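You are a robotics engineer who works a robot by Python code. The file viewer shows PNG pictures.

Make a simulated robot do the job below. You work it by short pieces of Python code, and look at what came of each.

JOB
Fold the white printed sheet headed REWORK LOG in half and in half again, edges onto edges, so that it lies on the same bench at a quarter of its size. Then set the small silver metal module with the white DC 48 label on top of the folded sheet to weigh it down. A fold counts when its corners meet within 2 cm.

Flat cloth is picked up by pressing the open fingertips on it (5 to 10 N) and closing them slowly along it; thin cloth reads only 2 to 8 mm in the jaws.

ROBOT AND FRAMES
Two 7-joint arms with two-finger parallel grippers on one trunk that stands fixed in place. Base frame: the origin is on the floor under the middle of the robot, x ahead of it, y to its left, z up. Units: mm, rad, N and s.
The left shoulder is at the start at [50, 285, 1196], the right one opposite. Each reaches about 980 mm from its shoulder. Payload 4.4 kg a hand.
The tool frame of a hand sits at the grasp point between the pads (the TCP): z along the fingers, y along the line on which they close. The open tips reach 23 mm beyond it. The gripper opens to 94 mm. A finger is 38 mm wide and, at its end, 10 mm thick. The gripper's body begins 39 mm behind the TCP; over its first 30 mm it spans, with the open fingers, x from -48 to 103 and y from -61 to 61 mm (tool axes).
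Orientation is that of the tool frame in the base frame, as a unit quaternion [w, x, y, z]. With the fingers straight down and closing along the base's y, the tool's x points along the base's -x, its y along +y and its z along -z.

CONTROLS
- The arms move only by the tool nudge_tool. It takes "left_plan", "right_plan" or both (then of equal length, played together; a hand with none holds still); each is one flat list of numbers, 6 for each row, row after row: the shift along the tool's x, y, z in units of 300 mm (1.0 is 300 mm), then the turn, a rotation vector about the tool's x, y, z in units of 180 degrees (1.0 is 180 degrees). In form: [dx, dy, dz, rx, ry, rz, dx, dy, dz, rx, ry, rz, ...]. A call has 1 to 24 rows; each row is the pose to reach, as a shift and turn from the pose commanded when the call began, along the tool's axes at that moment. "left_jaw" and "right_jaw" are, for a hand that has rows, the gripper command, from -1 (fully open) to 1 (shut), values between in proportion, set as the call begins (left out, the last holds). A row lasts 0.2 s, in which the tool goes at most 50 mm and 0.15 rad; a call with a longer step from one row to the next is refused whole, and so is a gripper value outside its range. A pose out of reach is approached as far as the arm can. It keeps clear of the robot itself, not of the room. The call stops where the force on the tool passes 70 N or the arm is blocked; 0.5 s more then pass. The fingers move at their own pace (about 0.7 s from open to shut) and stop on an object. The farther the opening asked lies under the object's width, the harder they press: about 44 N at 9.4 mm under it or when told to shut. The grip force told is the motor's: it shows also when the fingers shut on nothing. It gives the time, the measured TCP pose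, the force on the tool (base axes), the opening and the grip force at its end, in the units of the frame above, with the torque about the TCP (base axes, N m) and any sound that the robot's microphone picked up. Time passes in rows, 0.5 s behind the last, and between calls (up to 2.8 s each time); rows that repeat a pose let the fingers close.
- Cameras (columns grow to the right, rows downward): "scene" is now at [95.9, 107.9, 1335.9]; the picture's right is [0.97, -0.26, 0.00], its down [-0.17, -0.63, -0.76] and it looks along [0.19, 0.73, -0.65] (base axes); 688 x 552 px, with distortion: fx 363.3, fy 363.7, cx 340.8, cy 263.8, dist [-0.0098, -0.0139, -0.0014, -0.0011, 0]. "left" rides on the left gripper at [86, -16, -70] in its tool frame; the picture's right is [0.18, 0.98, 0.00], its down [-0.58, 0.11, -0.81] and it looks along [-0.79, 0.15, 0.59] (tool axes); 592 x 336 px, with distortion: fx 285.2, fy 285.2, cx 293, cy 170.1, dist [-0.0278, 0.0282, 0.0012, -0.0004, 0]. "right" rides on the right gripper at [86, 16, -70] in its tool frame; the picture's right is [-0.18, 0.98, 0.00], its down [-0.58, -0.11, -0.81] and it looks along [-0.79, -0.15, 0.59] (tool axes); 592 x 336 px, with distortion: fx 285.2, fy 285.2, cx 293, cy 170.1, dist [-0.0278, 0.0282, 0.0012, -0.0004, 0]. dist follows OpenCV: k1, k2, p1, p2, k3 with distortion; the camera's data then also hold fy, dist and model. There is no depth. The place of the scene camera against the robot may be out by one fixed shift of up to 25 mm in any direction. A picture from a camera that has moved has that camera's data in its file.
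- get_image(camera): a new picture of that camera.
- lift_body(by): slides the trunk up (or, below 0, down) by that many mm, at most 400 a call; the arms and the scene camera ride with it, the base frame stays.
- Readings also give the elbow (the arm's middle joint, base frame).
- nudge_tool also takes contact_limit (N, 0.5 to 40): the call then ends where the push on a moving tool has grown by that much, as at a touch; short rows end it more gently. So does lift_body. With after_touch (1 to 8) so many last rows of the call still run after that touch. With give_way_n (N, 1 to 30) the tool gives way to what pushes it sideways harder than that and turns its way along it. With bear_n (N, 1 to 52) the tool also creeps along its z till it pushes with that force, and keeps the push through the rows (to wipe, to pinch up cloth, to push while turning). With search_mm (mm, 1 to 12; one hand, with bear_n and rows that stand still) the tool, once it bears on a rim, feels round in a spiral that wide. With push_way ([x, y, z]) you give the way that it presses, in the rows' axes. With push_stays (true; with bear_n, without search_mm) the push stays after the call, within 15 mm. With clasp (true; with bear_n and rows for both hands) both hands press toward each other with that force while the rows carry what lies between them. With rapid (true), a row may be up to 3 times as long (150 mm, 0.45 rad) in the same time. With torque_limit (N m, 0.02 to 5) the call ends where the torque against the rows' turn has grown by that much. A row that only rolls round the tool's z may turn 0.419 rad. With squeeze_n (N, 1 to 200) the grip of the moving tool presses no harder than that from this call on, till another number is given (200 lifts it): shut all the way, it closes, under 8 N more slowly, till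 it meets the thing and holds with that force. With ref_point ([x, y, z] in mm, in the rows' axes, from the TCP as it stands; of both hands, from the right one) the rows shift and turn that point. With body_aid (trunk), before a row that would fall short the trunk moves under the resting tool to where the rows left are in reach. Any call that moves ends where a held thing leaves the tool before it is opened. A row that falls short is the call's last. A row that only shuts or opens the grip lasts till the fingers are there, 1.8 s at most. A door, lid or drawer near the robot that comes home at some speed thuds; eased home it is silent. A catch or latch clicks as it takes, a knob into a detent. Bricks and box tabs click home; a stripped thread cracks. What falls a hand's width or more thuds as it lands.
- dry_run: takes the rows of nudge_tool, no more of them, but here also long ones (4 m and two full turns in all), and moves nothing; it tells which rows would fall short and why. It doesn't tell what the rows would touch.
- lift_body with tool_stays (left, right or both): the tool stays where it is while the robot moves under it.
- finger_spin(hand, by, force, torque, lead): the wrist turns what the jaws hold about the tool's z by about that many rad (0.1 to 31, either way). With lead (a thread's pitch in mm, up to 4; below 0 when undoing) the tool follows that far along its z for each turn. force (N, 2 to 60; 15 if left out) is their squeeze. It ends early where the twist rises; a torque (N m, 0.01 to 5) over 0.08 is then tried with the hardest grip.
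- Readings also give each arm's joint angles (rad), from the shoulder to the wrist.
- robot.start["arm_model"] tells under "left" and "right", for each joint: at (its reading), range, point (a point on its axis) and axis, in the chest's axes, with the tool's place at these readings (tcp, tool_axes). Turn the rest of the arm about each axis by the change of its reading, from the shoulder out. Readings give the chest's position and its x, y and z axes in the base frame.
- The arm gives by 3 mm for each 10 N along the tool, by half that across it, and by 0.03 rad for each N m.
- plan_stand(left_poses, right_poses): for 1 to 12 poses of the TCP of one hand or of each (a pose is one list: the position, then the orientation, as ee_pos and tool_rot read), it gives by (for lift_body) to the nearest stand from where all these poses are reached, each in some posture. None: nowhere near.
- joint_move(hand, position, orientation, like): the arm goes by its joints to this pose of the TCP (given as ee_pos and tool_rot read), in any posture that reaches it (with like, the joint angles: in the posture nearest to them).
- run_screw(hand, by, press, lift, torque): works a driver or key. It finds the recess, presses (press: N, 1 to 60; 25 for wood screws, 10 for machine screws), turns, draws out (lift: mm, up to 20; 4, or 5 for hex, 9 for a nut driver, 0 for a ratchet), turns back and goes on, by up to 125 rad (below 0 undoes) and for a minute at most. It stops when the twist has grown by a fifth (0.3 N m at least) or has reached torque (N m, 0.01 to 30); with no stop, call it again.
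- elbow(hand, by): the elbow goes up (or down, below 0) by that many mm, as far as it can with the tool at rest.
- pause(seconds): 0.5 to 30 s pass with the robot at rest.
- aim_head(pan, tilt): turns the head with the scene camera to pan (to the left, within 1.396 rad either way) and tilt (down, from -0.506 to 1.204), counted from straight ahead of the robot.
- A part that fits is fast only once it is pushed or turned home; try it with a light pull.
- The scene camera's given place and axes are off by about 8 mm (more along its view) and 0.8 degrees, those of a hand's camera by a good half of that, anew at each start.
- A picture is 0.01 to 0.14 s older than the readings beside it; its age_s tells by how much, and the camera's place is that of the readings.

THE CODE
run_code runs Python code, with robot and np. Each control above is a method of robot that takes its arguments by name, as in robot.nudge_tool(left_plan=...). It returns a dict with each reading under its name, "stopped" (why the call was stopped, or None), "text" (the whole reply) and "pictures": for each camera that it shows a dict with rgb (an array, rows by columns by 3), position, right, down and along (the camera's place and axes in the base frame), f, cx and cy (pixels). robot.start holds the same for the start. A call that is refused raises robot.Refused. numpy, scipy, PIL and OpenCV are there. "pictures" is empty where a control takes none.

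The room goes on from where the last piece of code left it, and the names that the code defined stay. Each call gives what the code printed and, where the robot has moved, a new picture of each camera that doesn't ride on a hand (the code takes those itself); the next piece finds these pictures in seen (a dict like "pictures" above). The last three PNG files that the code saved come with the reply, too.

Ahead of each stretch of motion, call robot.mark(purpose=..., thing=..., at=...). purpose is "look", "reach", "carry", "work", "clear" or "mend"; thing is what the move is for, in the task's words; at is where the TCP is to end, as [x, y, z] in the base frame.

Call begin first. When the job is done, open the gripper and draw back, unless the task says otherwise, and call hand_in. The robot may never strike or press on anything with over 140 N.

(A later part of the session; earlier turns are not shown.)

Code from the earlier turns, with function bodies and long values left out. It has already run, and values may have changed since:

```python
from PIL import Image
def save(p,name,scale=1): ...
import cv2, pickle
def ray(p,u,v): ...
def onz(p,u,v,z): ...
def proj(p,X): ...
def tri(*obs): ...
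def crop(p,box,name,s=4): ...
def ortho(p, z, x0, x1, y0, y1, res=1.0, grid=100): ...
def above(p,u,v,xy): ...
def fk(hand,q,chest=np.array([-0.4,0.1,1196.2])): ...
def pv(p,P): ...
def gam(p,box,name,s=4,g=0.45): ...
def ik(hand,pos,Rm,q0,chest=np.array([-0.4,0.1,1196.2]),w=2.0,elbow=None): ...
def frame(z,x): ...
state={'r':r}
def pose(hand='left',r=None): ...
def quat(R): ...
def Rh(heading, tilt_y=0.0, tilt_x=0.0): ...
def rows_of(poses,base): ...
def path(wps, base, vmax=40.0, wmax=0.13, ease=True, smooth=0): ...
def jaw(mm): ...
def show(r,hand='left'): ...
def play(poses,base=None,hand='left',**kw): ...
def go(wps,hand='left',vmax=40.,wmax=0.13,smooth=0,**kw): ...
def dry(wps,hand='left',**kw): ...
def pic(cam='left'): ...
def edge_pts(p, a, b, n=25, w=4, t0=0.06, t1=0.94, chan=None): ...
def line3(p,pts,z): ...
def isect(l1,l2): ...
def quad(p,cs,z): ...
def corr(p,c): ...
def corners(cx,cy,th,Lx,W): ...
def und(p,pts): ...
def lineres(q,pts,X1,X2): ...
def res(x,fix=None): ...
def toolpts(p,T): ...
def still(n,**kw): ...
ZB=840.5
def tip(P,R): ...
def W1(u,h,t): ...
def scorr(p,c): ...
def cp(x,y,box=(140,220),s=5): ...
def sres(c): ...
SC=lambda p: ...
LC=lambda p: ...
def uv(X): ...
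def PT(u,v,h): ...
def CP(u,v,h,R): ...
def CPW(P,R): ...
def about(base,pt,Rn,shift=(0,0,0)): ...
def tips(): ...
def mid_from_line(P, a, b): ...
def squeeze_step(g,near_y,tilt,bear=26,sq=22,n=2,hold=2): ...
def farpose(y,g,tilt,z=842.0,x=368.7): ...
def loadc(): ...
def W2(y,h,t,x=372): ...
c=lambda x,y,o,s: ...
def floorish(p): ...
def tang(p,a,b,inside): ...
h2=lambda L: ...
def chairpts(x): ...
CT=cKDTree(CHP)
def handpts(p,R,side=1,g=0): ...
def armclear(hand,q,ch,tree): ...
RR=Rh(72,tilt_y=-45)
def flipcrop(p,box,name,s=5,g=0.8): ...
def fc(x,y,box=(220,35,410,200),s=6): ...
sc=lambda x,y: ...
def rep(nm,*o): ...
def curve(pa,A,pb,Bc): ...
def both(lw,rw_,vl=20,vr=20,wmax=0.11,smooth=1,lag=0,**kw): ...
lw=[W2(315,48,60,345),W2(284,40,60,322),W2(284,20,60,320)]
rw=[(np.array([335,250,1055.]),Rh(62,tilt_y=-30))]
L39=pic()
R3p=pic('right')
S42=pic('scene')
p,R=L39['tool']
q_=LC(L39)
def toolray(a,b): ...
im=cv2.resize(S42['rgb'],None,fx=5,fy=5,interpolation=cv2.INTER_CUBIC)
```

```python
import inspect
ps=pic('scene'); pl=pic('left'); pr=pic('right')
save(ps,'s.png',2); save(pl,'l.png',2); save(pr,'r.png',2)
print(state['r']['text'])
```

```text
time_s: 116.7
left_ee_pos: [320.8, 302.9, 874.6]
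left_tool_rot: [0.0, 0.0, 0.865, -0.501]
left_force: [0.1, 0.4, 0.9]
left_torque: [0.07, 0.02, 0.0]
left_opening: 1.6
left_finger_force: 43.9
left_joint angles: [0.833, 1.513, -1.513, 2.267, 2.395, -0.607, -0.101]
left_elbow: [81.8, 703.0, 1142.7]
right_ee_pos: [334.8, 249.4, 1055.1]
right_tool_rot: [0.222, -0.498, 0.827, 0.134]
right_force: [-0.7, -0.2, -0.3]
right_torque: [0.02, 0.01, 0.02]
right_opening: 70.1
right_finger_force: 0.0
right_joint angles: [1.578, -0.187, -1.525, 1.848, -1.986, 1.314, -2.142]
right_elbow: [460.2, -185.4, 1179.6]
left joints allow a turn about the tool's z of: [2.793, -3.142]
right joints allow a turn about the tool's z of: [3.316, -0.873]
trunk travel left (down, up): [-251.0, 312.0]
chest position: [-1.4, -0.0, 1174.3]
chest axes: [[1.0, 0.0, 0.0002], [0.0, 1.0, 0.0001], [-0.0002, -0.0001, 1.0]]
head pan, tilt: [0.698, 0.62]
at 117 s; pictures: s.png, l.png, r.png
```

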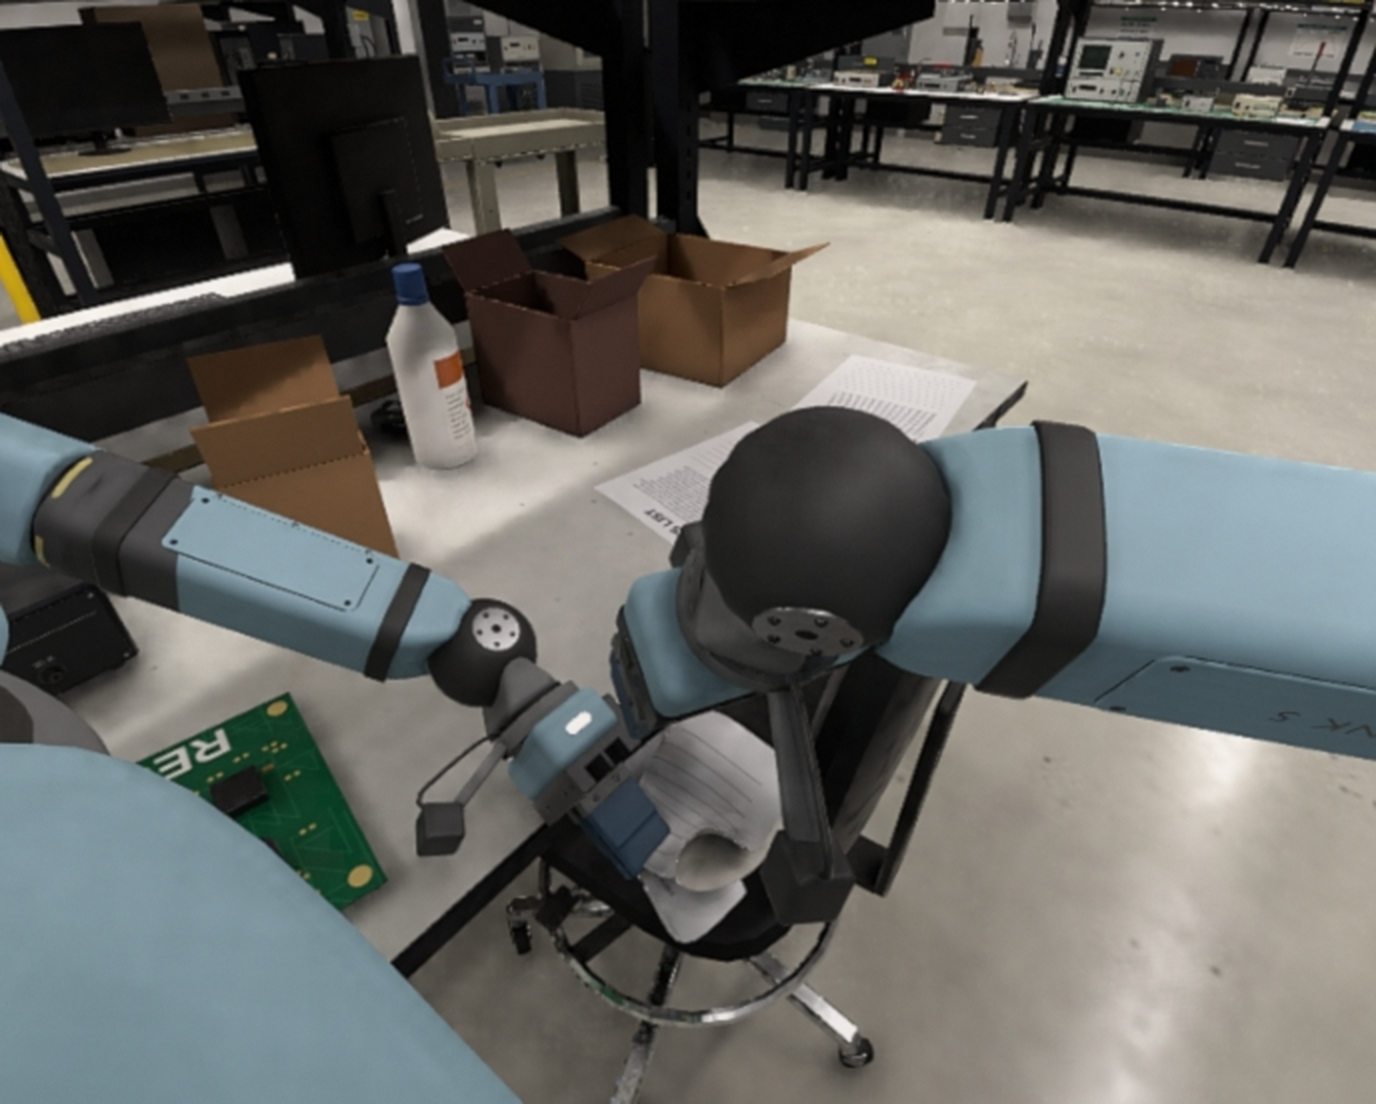

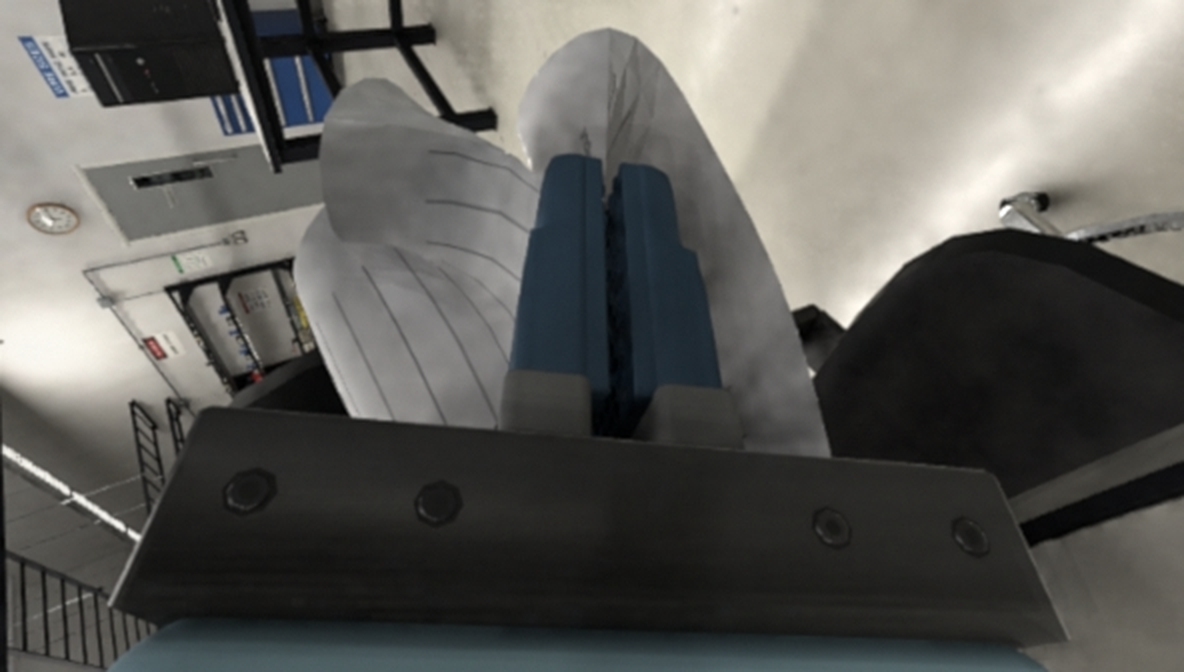

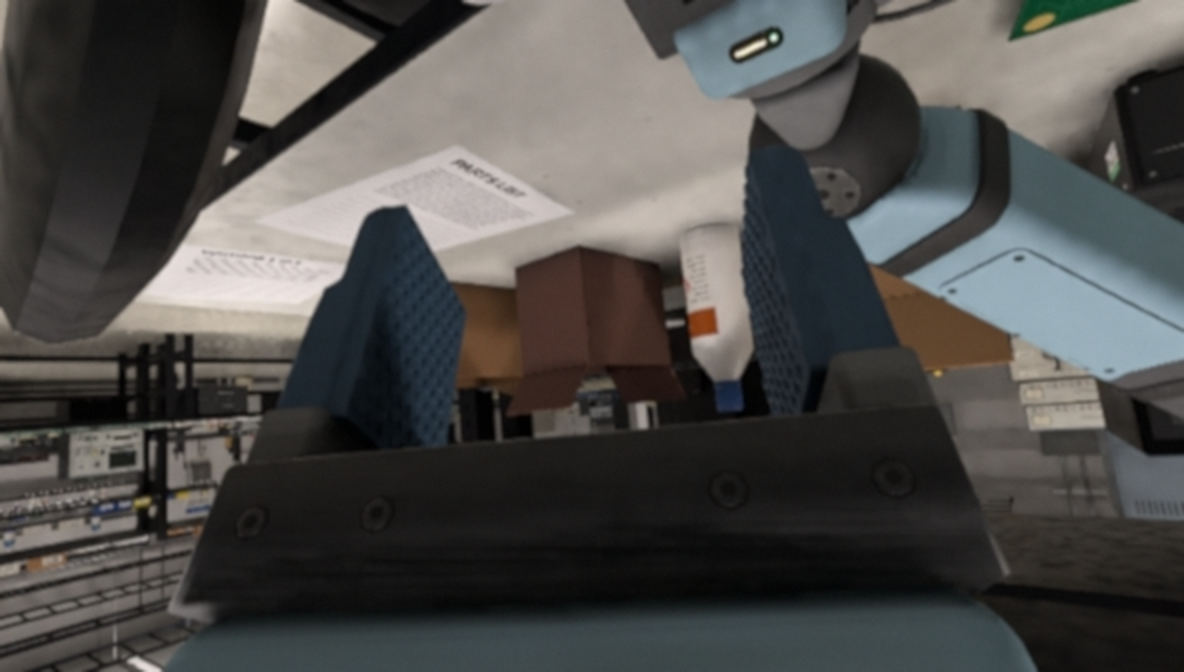

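```python
def W3(x,y,h,hd,t): return tip([x,y,ZB+h],Rh(hd,tilt_x=t))
wps=[W3(324,296,33,-3,65),W3(330,330,37,-12,69),W3(336,362,37,-20,70)]
def lowbody(p,R):
    pts=np.array([[x,y,z] for x in (-25,25) for y in (-53,53) for z in (-39,-69)])
    w=p+pts@R.T; return w[:,2].min()-ZB
for w in wps: print(w[0].round(1), lowbody(*w).round(1))
dry(wps+[W3(350,410,37,-22,70),W3(372,448,34,0,60)])
ch=state['r']['chest position']
q=np.array(state['r']['left_joint angles'])
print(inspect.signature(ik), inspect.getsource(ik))
```

```text
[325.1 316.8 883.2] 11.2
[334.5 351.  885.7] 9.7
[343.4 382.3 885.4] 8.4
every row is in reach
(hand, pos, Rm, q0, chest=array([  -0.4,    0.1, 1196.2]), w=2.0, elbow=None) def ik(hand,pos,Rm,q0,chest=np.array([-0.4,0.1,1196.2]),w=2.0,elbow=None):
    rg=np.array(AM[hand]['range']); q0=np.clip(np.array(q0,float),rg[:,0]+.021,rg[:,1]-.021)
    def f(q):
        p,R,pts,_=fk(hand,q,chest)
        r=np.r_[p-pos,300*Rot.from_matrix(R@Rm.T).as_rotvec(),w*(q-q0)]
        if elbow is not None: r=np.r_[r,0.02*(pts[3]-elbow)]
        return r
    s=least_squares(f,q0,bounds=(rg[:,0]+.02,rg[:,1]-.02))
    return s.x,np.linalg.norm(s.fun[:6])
at 117 s; pictures: scene
```

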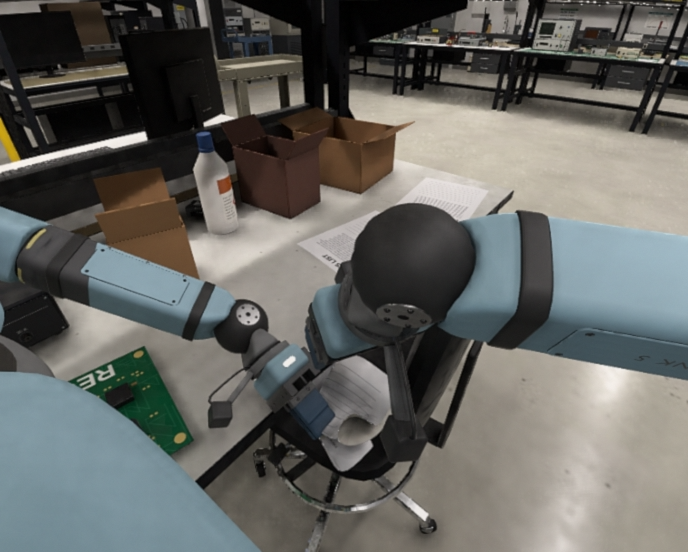

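```python
from scipy.spatial import cKDTree
def boxpts(c,z0,z1,step=10):
    c=np.array(c,float); out=[]
    for i in range(len(c)):
        a,b=c[i],c[(i+1)%len(c)]
        for s in np.linspace(0,1,int(np.linalg.norm(b-a)/step)+2):
            for z in np.arange(z0,z1+1,step): out.append([*(a+(b-a)*s),z])
    return np.array(out)
BX=boxpts([(269,738),(391,696),(445,850),(325,895)],ZB,1052); BT=cKDTree(BX)
ch=np.array(state['r']['chest position']); q=np.array(state['r']['left_joint angles'])
for w in wps+[W3(350,410,37,-22,70),W3(372,448,34,0,60)]:
    q,e=ik('left',w[0],w[1],q,ch); p,R,pts,_=fk('left',q,ch)
    print(q.round(2),round(e,1),'elbow',pts[3].round(),'wrist',pts[5].round(),armclear('left',q,ch,BT))
```

```text
[ 0.83  1.52 -1.5   2.21  2.56 -0.72 -0.26] 0.0 elbow [  80.  704. 1148.] wrist [333. 463. 952.] (113, 266)
[ 0.85  1.5  -1.47  2.09  2.63 -0.99 -0.38] 0.0 elbow [  86.  703. 1144.] wrist [366. 499. 944.] (93, 235)
[ 0.87  1.48 -1.46  1.98  2.61 -1.21 -0.42] 0.0 elbow [  95.  701. 1138.] wrist [395. 525. 941.] (76, 197)
[ 0.89  1.48 -1.45  1.87  2.62 -1.35 -0.47] 0.0 elbow [  94.  702. 1141.] wrist [415. 571. 941.] (55, 146)
[ 0.88  1.63 -1.46  1.92  2.64 -1.03 -0.37] 0.0 elbow [  46.  705. 1179.] wrist [372. 608. 967.] (45, 113)
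at 117 s; pictures: none, as the robot has not moved
```

```python
robot.mark(purpose='work',thing='REWORK LOG sheet',at=[343,382,885])
r=go(wps,vmax=16,smooth=1,contact_limit=12)
pl=pic('left'); ps=pic('scene'); save(pl,'l.png',2); crop(ps,(200,280,440,500),'s.png',4)
```

```text
t 120.6 stopped None pos [342.7, 384.4, 884.6] F [0.9, 0.1, -0.8] T [0.03, 0.01, 0.0] open 1.6 grip 43.7 elbow [94.0, 701.1, 1139.5] q [0.846, 1.482, -1.436, 1.984, 2.615, -1.206, -0.433] chest z 1174.1
  > left joints allow a turn about the tool's z of: [2.618, -3.316]
at 121 s; pictures: scene, l.png, s.png
```

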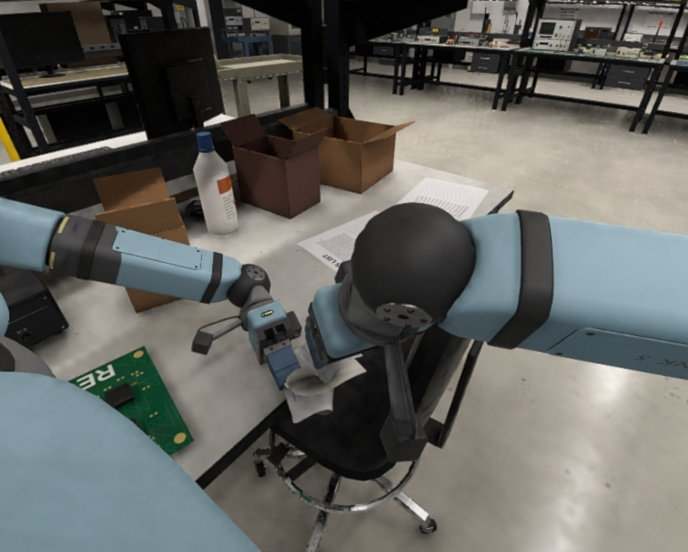

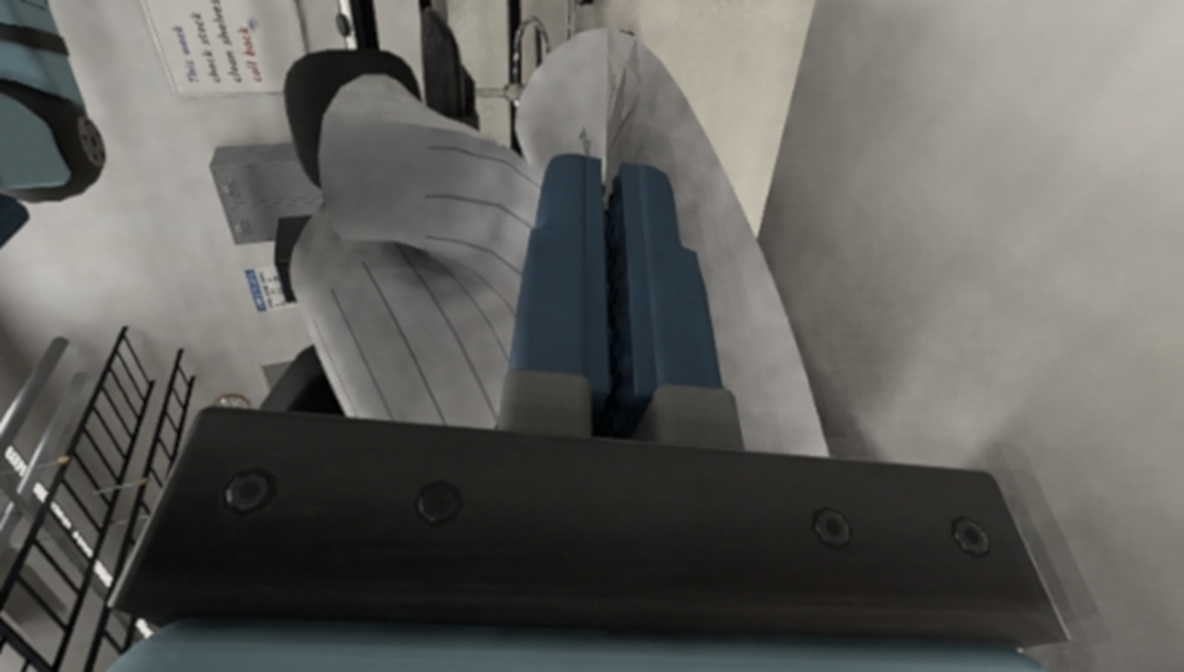

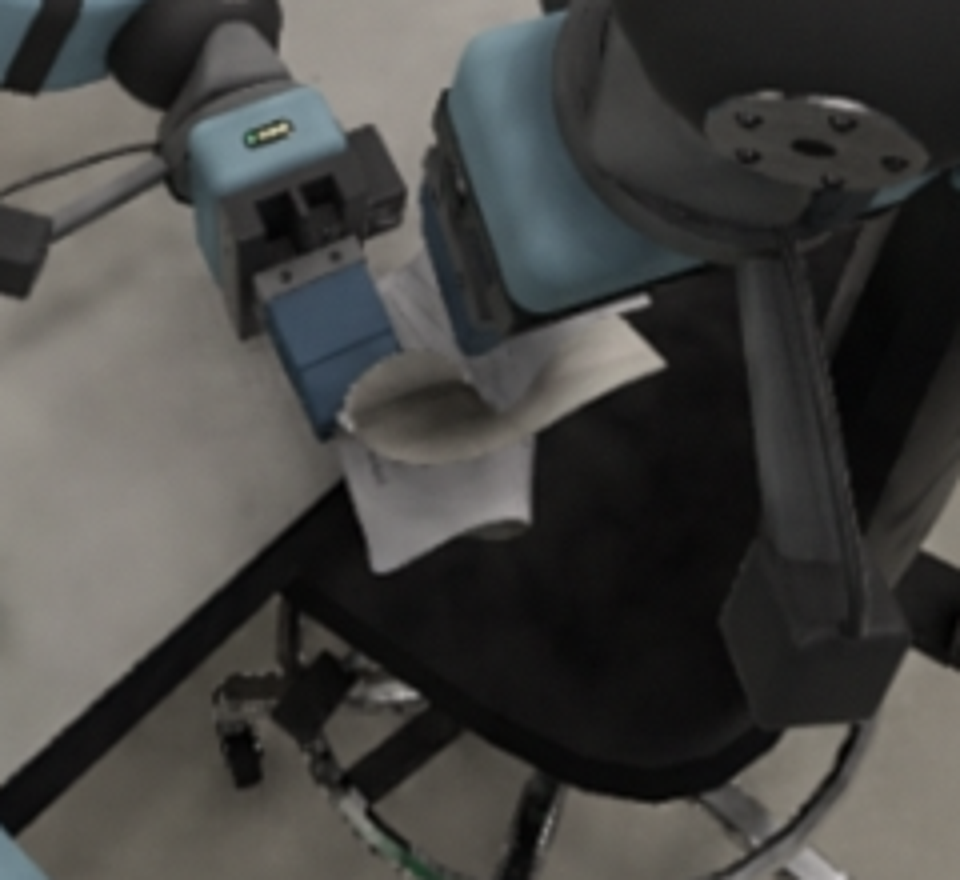

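```python
robot.mark(purpose='work',thing='REWORK LOG sheet',at=[352,417,885])
r=go([W3(344,397,37,-21,70)],vmax=10,contact_limit=10)
pl=pic('left'); ps=pic('scene'); save(pl,'l.png',2); crop(ps,(200,280,440,500),'s.png',4)
```

```text
t 122.4 stopped None pos [350.5, 415.4, 885.7] F [-0.1, 0.6, -0.8] T [0.05, 0.02, 0.0] open 1.6 grip 44.5 elbow [88.5, 703.1, 1142.6] q [0.848, 1.496, -1.419, 1.916, 2.618, -1.3, -0.456] chest z 1174.1
  > left joints allow a turn about the tool's z of: [2.443, -3.491]
at 122 s; pictures: scene, l.png, s.png
```

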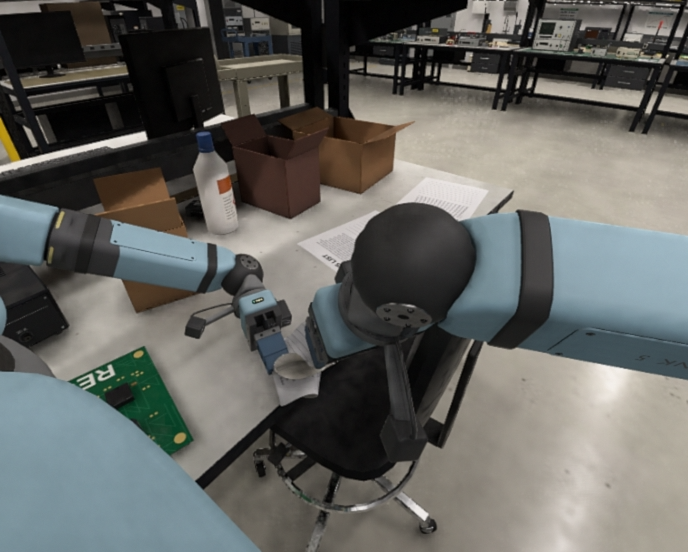

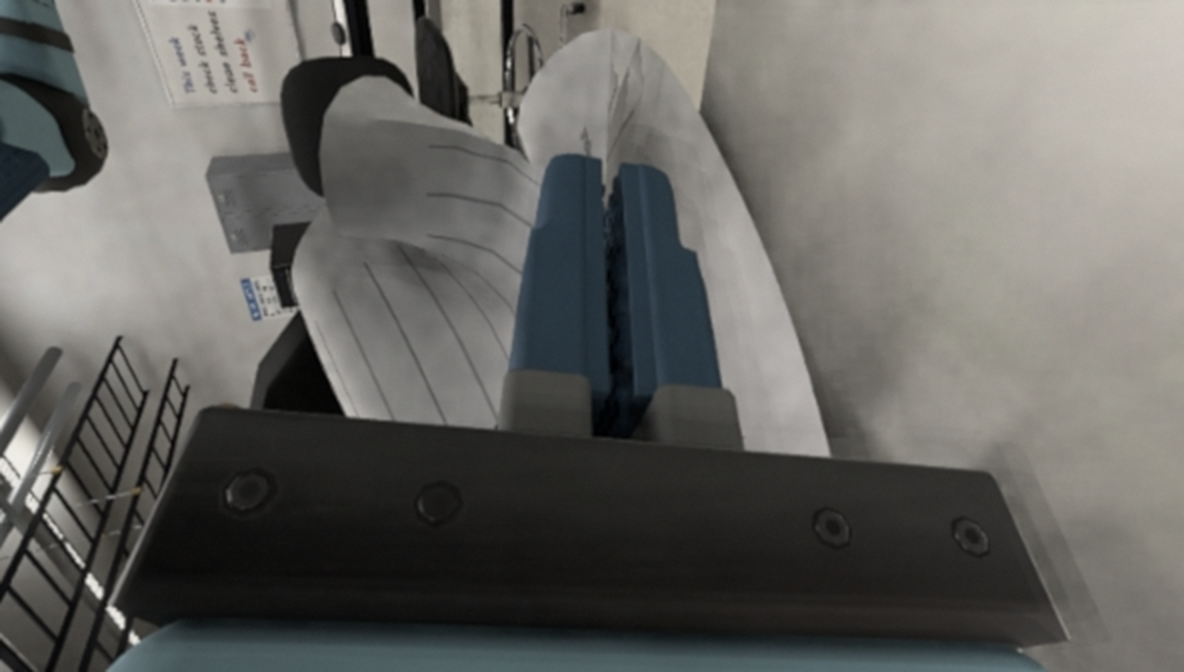

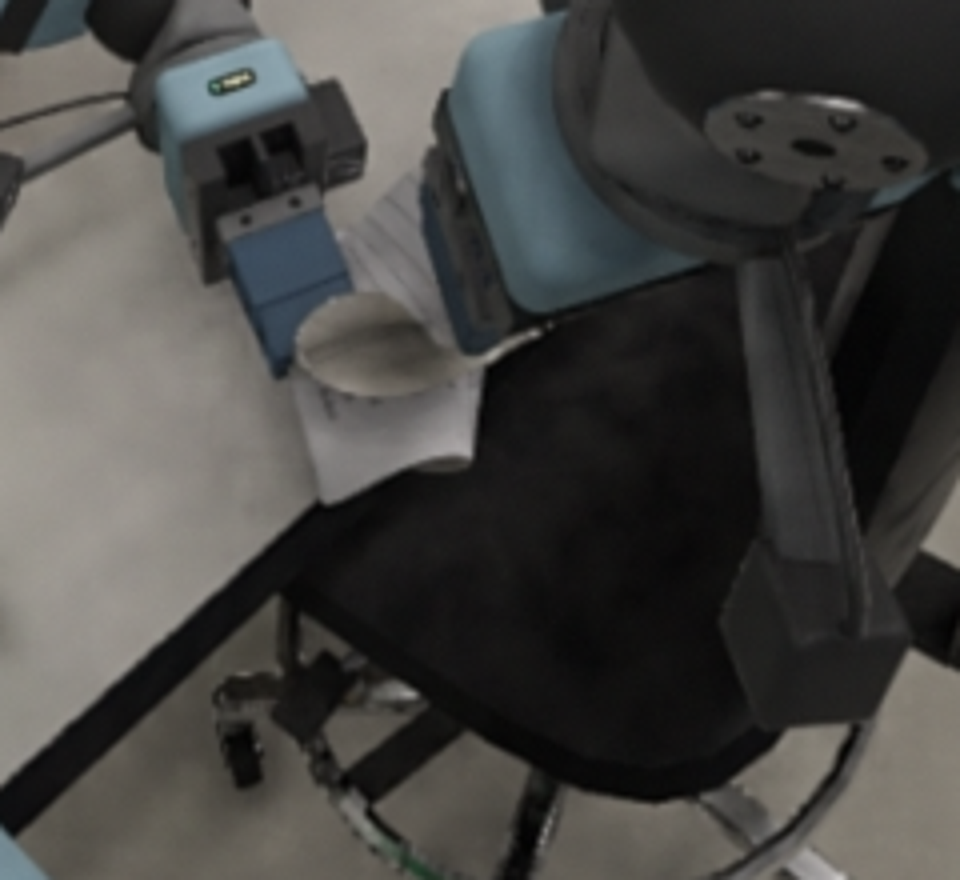

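```python
c=LC(pl); p,R=pose()
for uv in [(357,2),(351,54),(365,82),(385,130),(400,175),(415,228),(304,15),(330,28)]:
    w=onz(c,uv,ZB) if 'uv' in inspect.signature(onz).parameters else onz(c,*uv,ZB)
    print(uv,np.round(w,1),'tool',np.round(R.T@(np.array(w)-p),1))
crop(pl,(220,0,460,250),'l.png',5)
```

```text
(357, 2) [301.1 373.3 840.5] tool [31.  22.9 69.1]
(351, 54) [323.7 375.1 840.5] tool [10.5 26.2 59.9]
(365, 82) [333.1 390.5 840.5] tool [ 7.2 32.3 43.3]
(385, 130) [348.6 411.5 840.5] tool [ 0.3 41.  19.6]
(400, 175) [363.  427.4 840.5] tool [-7.4 47.8  0.8]
(415, 228) [379.8 443.8 840.5] tool [-17.3  55.2 -19.3]
(304, 15) [312.7 316.  840.5] tool [ -0.4   5.9 115.4]
(330, 28) [315.2 351.  840.5] tool [ 9.8 17.4 83.9]
at 122 s; pictures: l.png
```

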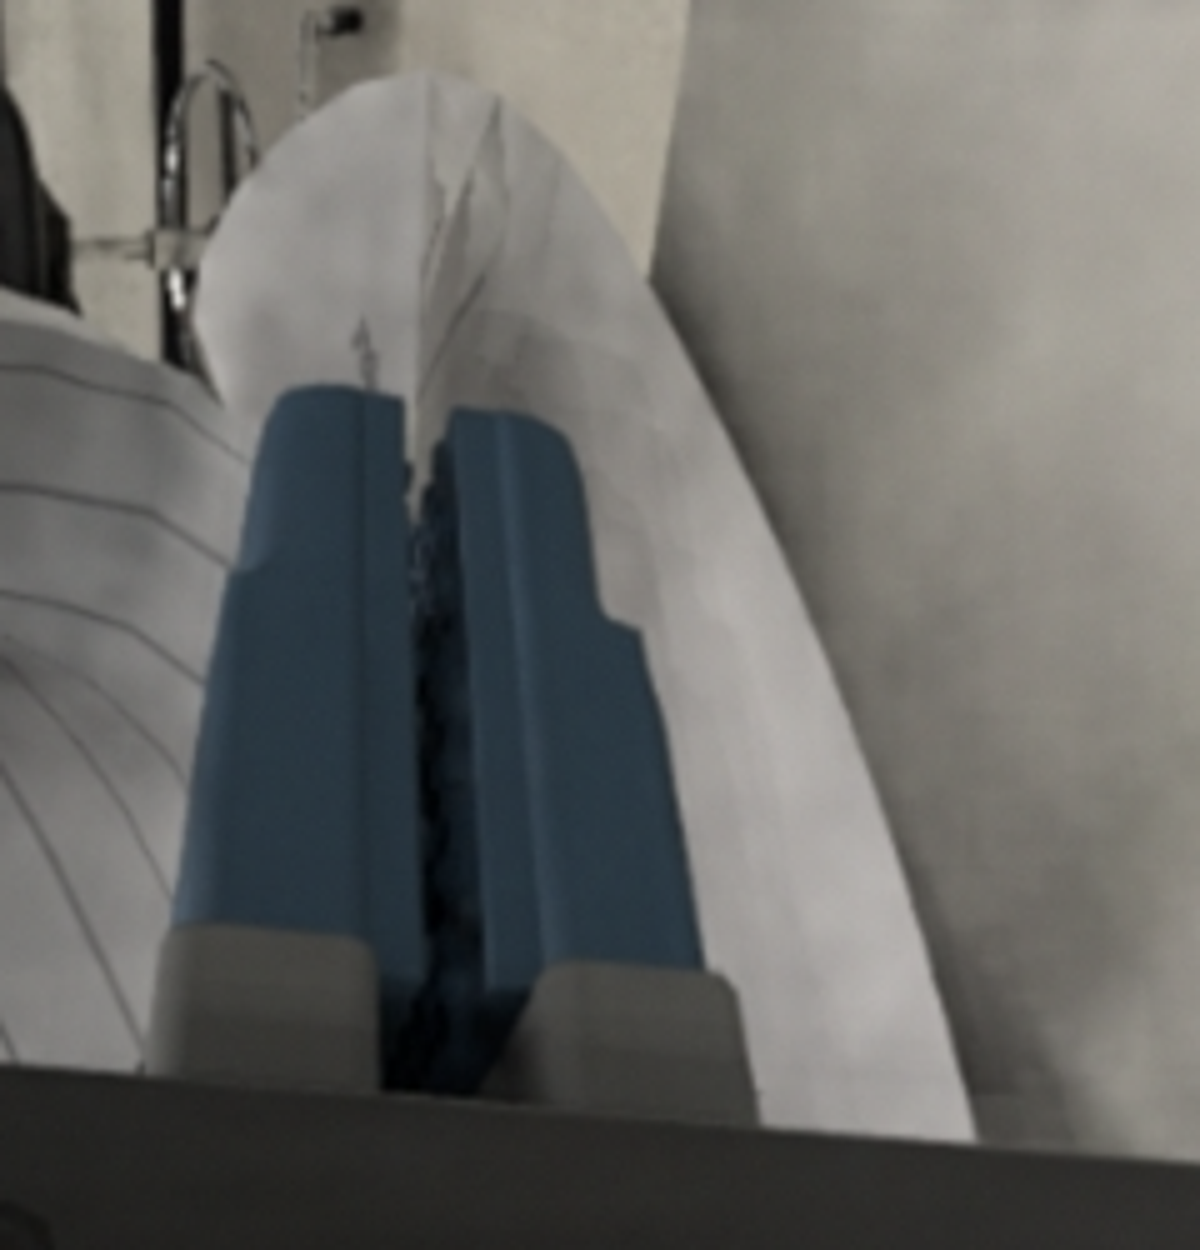

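```python
pr=pic('right'); flipcrop(pr,(0,0,592,336),'r.png',2)
print(pr['position'],pr['along'])
gam(ps,(240,310,360,420),'s.png',8,0.7)
print(tri((SC(ps),281,405),(LC(pl),304,15)))
X=tri((SC(ps),281,405),(LC(pl),304,15))[0]; print(R.T@(X-p))
for T in [(10,26,60),(0,41,20),(-17,55,-19),(19,10,23),(-19,10,23)]:
    print(T,proj(SC(ps),p+R@np.array(T)).round(1), (proj(SC(ps),p+R@np.array(T))[0]-[240,310])*8)
```

```text
[ 271.1  159.1 1071.1] [ 0.59  0.8  -0.12]
(array([308.27, 357.15, 859.51]), [array([ 0.1, -0.1]), array([ 0.1, -0.4])])
[18.5   0.71 74.29]
(10, 26, 60) [[282.2 398.5]] [337.98 707.73]
(0, 41, 20) [[278.4 375.7]] [307.31 525.85]
(-17, 55, -19) [[279.1 354.2]] [312.71 353.89]
(19, 10, 23) [[268.  375.4]] [223.82 522.98]
(-19, 10, 23) [[291.1 365.8]] [408.7  446.05]
at 122 s; pictures: r.png, s.png
```

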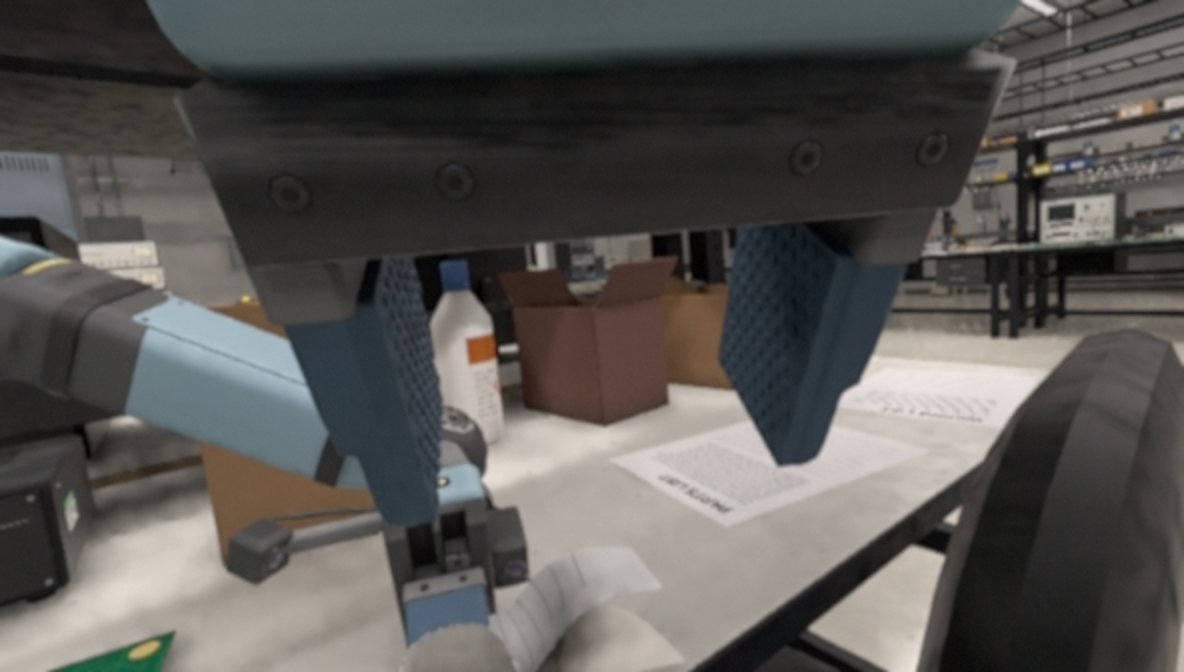

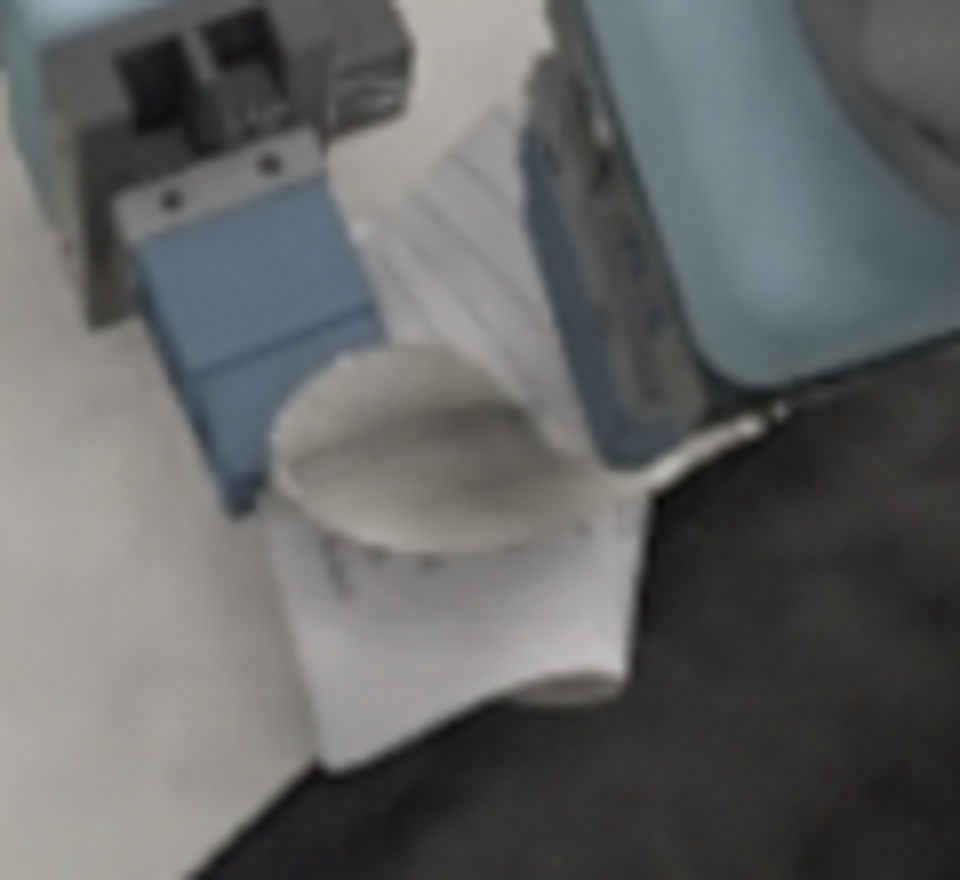

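```python
pL,RL=pose('left')
paper=np.array([pL+RL@np.array(t) for t in [(15,-52,40),(-89,-85,48),(18,1,74),(-50,-70,44),(-40,-20,70),(-110,-60,0)]]); print(paper.round())
wr=[(np.array([308,255,975.]),Rh(68,tilt_y=-39)),(np.array([302,285,900.]),RR)]
dry(wr,'right')
q=np.array(state['r']['right_joint angles']); ch=np.array(state['r']['chest position'])
for pp,RRr in path(wr,pose('right'),40,0.13):
    q,e=ik('right',pp,RRr,q,ch); hp=handpts(pp,RRr,1,70)
    print(pp.round(),round(e,1),armclear('right',q,ch,CT),'paper',np.linalg.norm(hp[:,None]-paper[None],axis=2).min().round(), 'maxy',hp[:,1].max().round())
```

```text
[[317. 369. 921.]
 [407. 314. 949.]
 [309. 357. 859.]
 [374. 336. 936.]
 [362. 333. 880.]
 [446. 357. 942.]]
every row is in reach
[ 330.  251. 1039.] 0.0 (232, 129) paper 103.0 maxy 297.0
[ 319.  253. 1006.] 0.0 (213, 122) paper 81.0 maxy 298.0
[308. 256. 974.] 0.0 (197, 115) paper 69.0 maxy 300.0
[305. 268. 942.] 0.0 (176, 98) paper 58.0 maxy 312.0
[303. 279. 916.] 0.0 (160, 88) paper 53.0 maxy 322.0
[302. 285. 900.] 0.0 (151, 84) paper 39.0 maxy 328.0
at 122 s; pictures: scene
```

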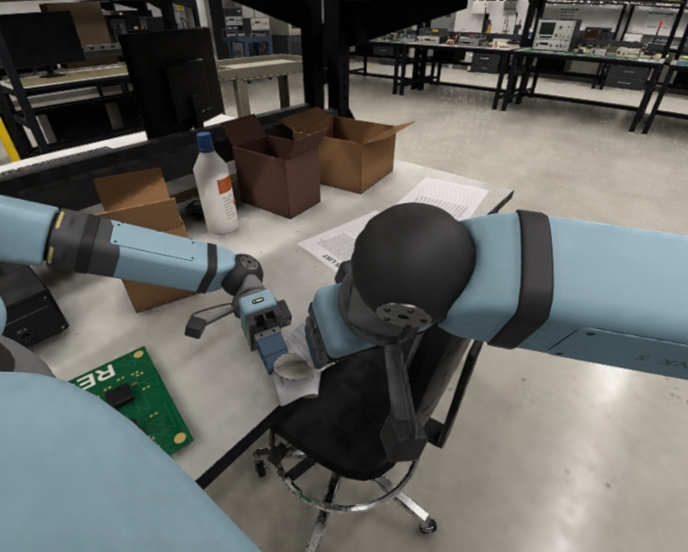

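```python
robot.mark(purpose='reach',thing='REWORK LOG sheet',at=[304,283,900])
wr=[(np.array([308,255,975.]),Rh(68,tilt_y=-39)),(np.array([304,283,900.]),RR)]
r=go(wr,'right',vmax=30,smooth=1)
pr=pic('right'); flipcrop(pr,(0,0,592,336),'r.png',2); flipcrop(pr,(170,0,400,190),'r2.png',5)
ps=pic('scene'); gam(ps,(240,300,380,420),'s.png',8,0.7)
```

```text
t 124.3 stopped None pos [303.7, 284.0, 900.1] F [-0.2, 0.6, 1.4] T [0.0, 0.01, 0.0] open 70.1 grip 0.0 elbow [444.7, -180.7, 1070.4] q [1.321, -0.206, -1.812, 1.822, -2.529, 0.979, -2.073] chest z 1173.2
  > right joints allow a turn about the tool's z of: [2.094, -1.571]
at 124 s; pictures: scene, r.png, r2.png, s.png
```

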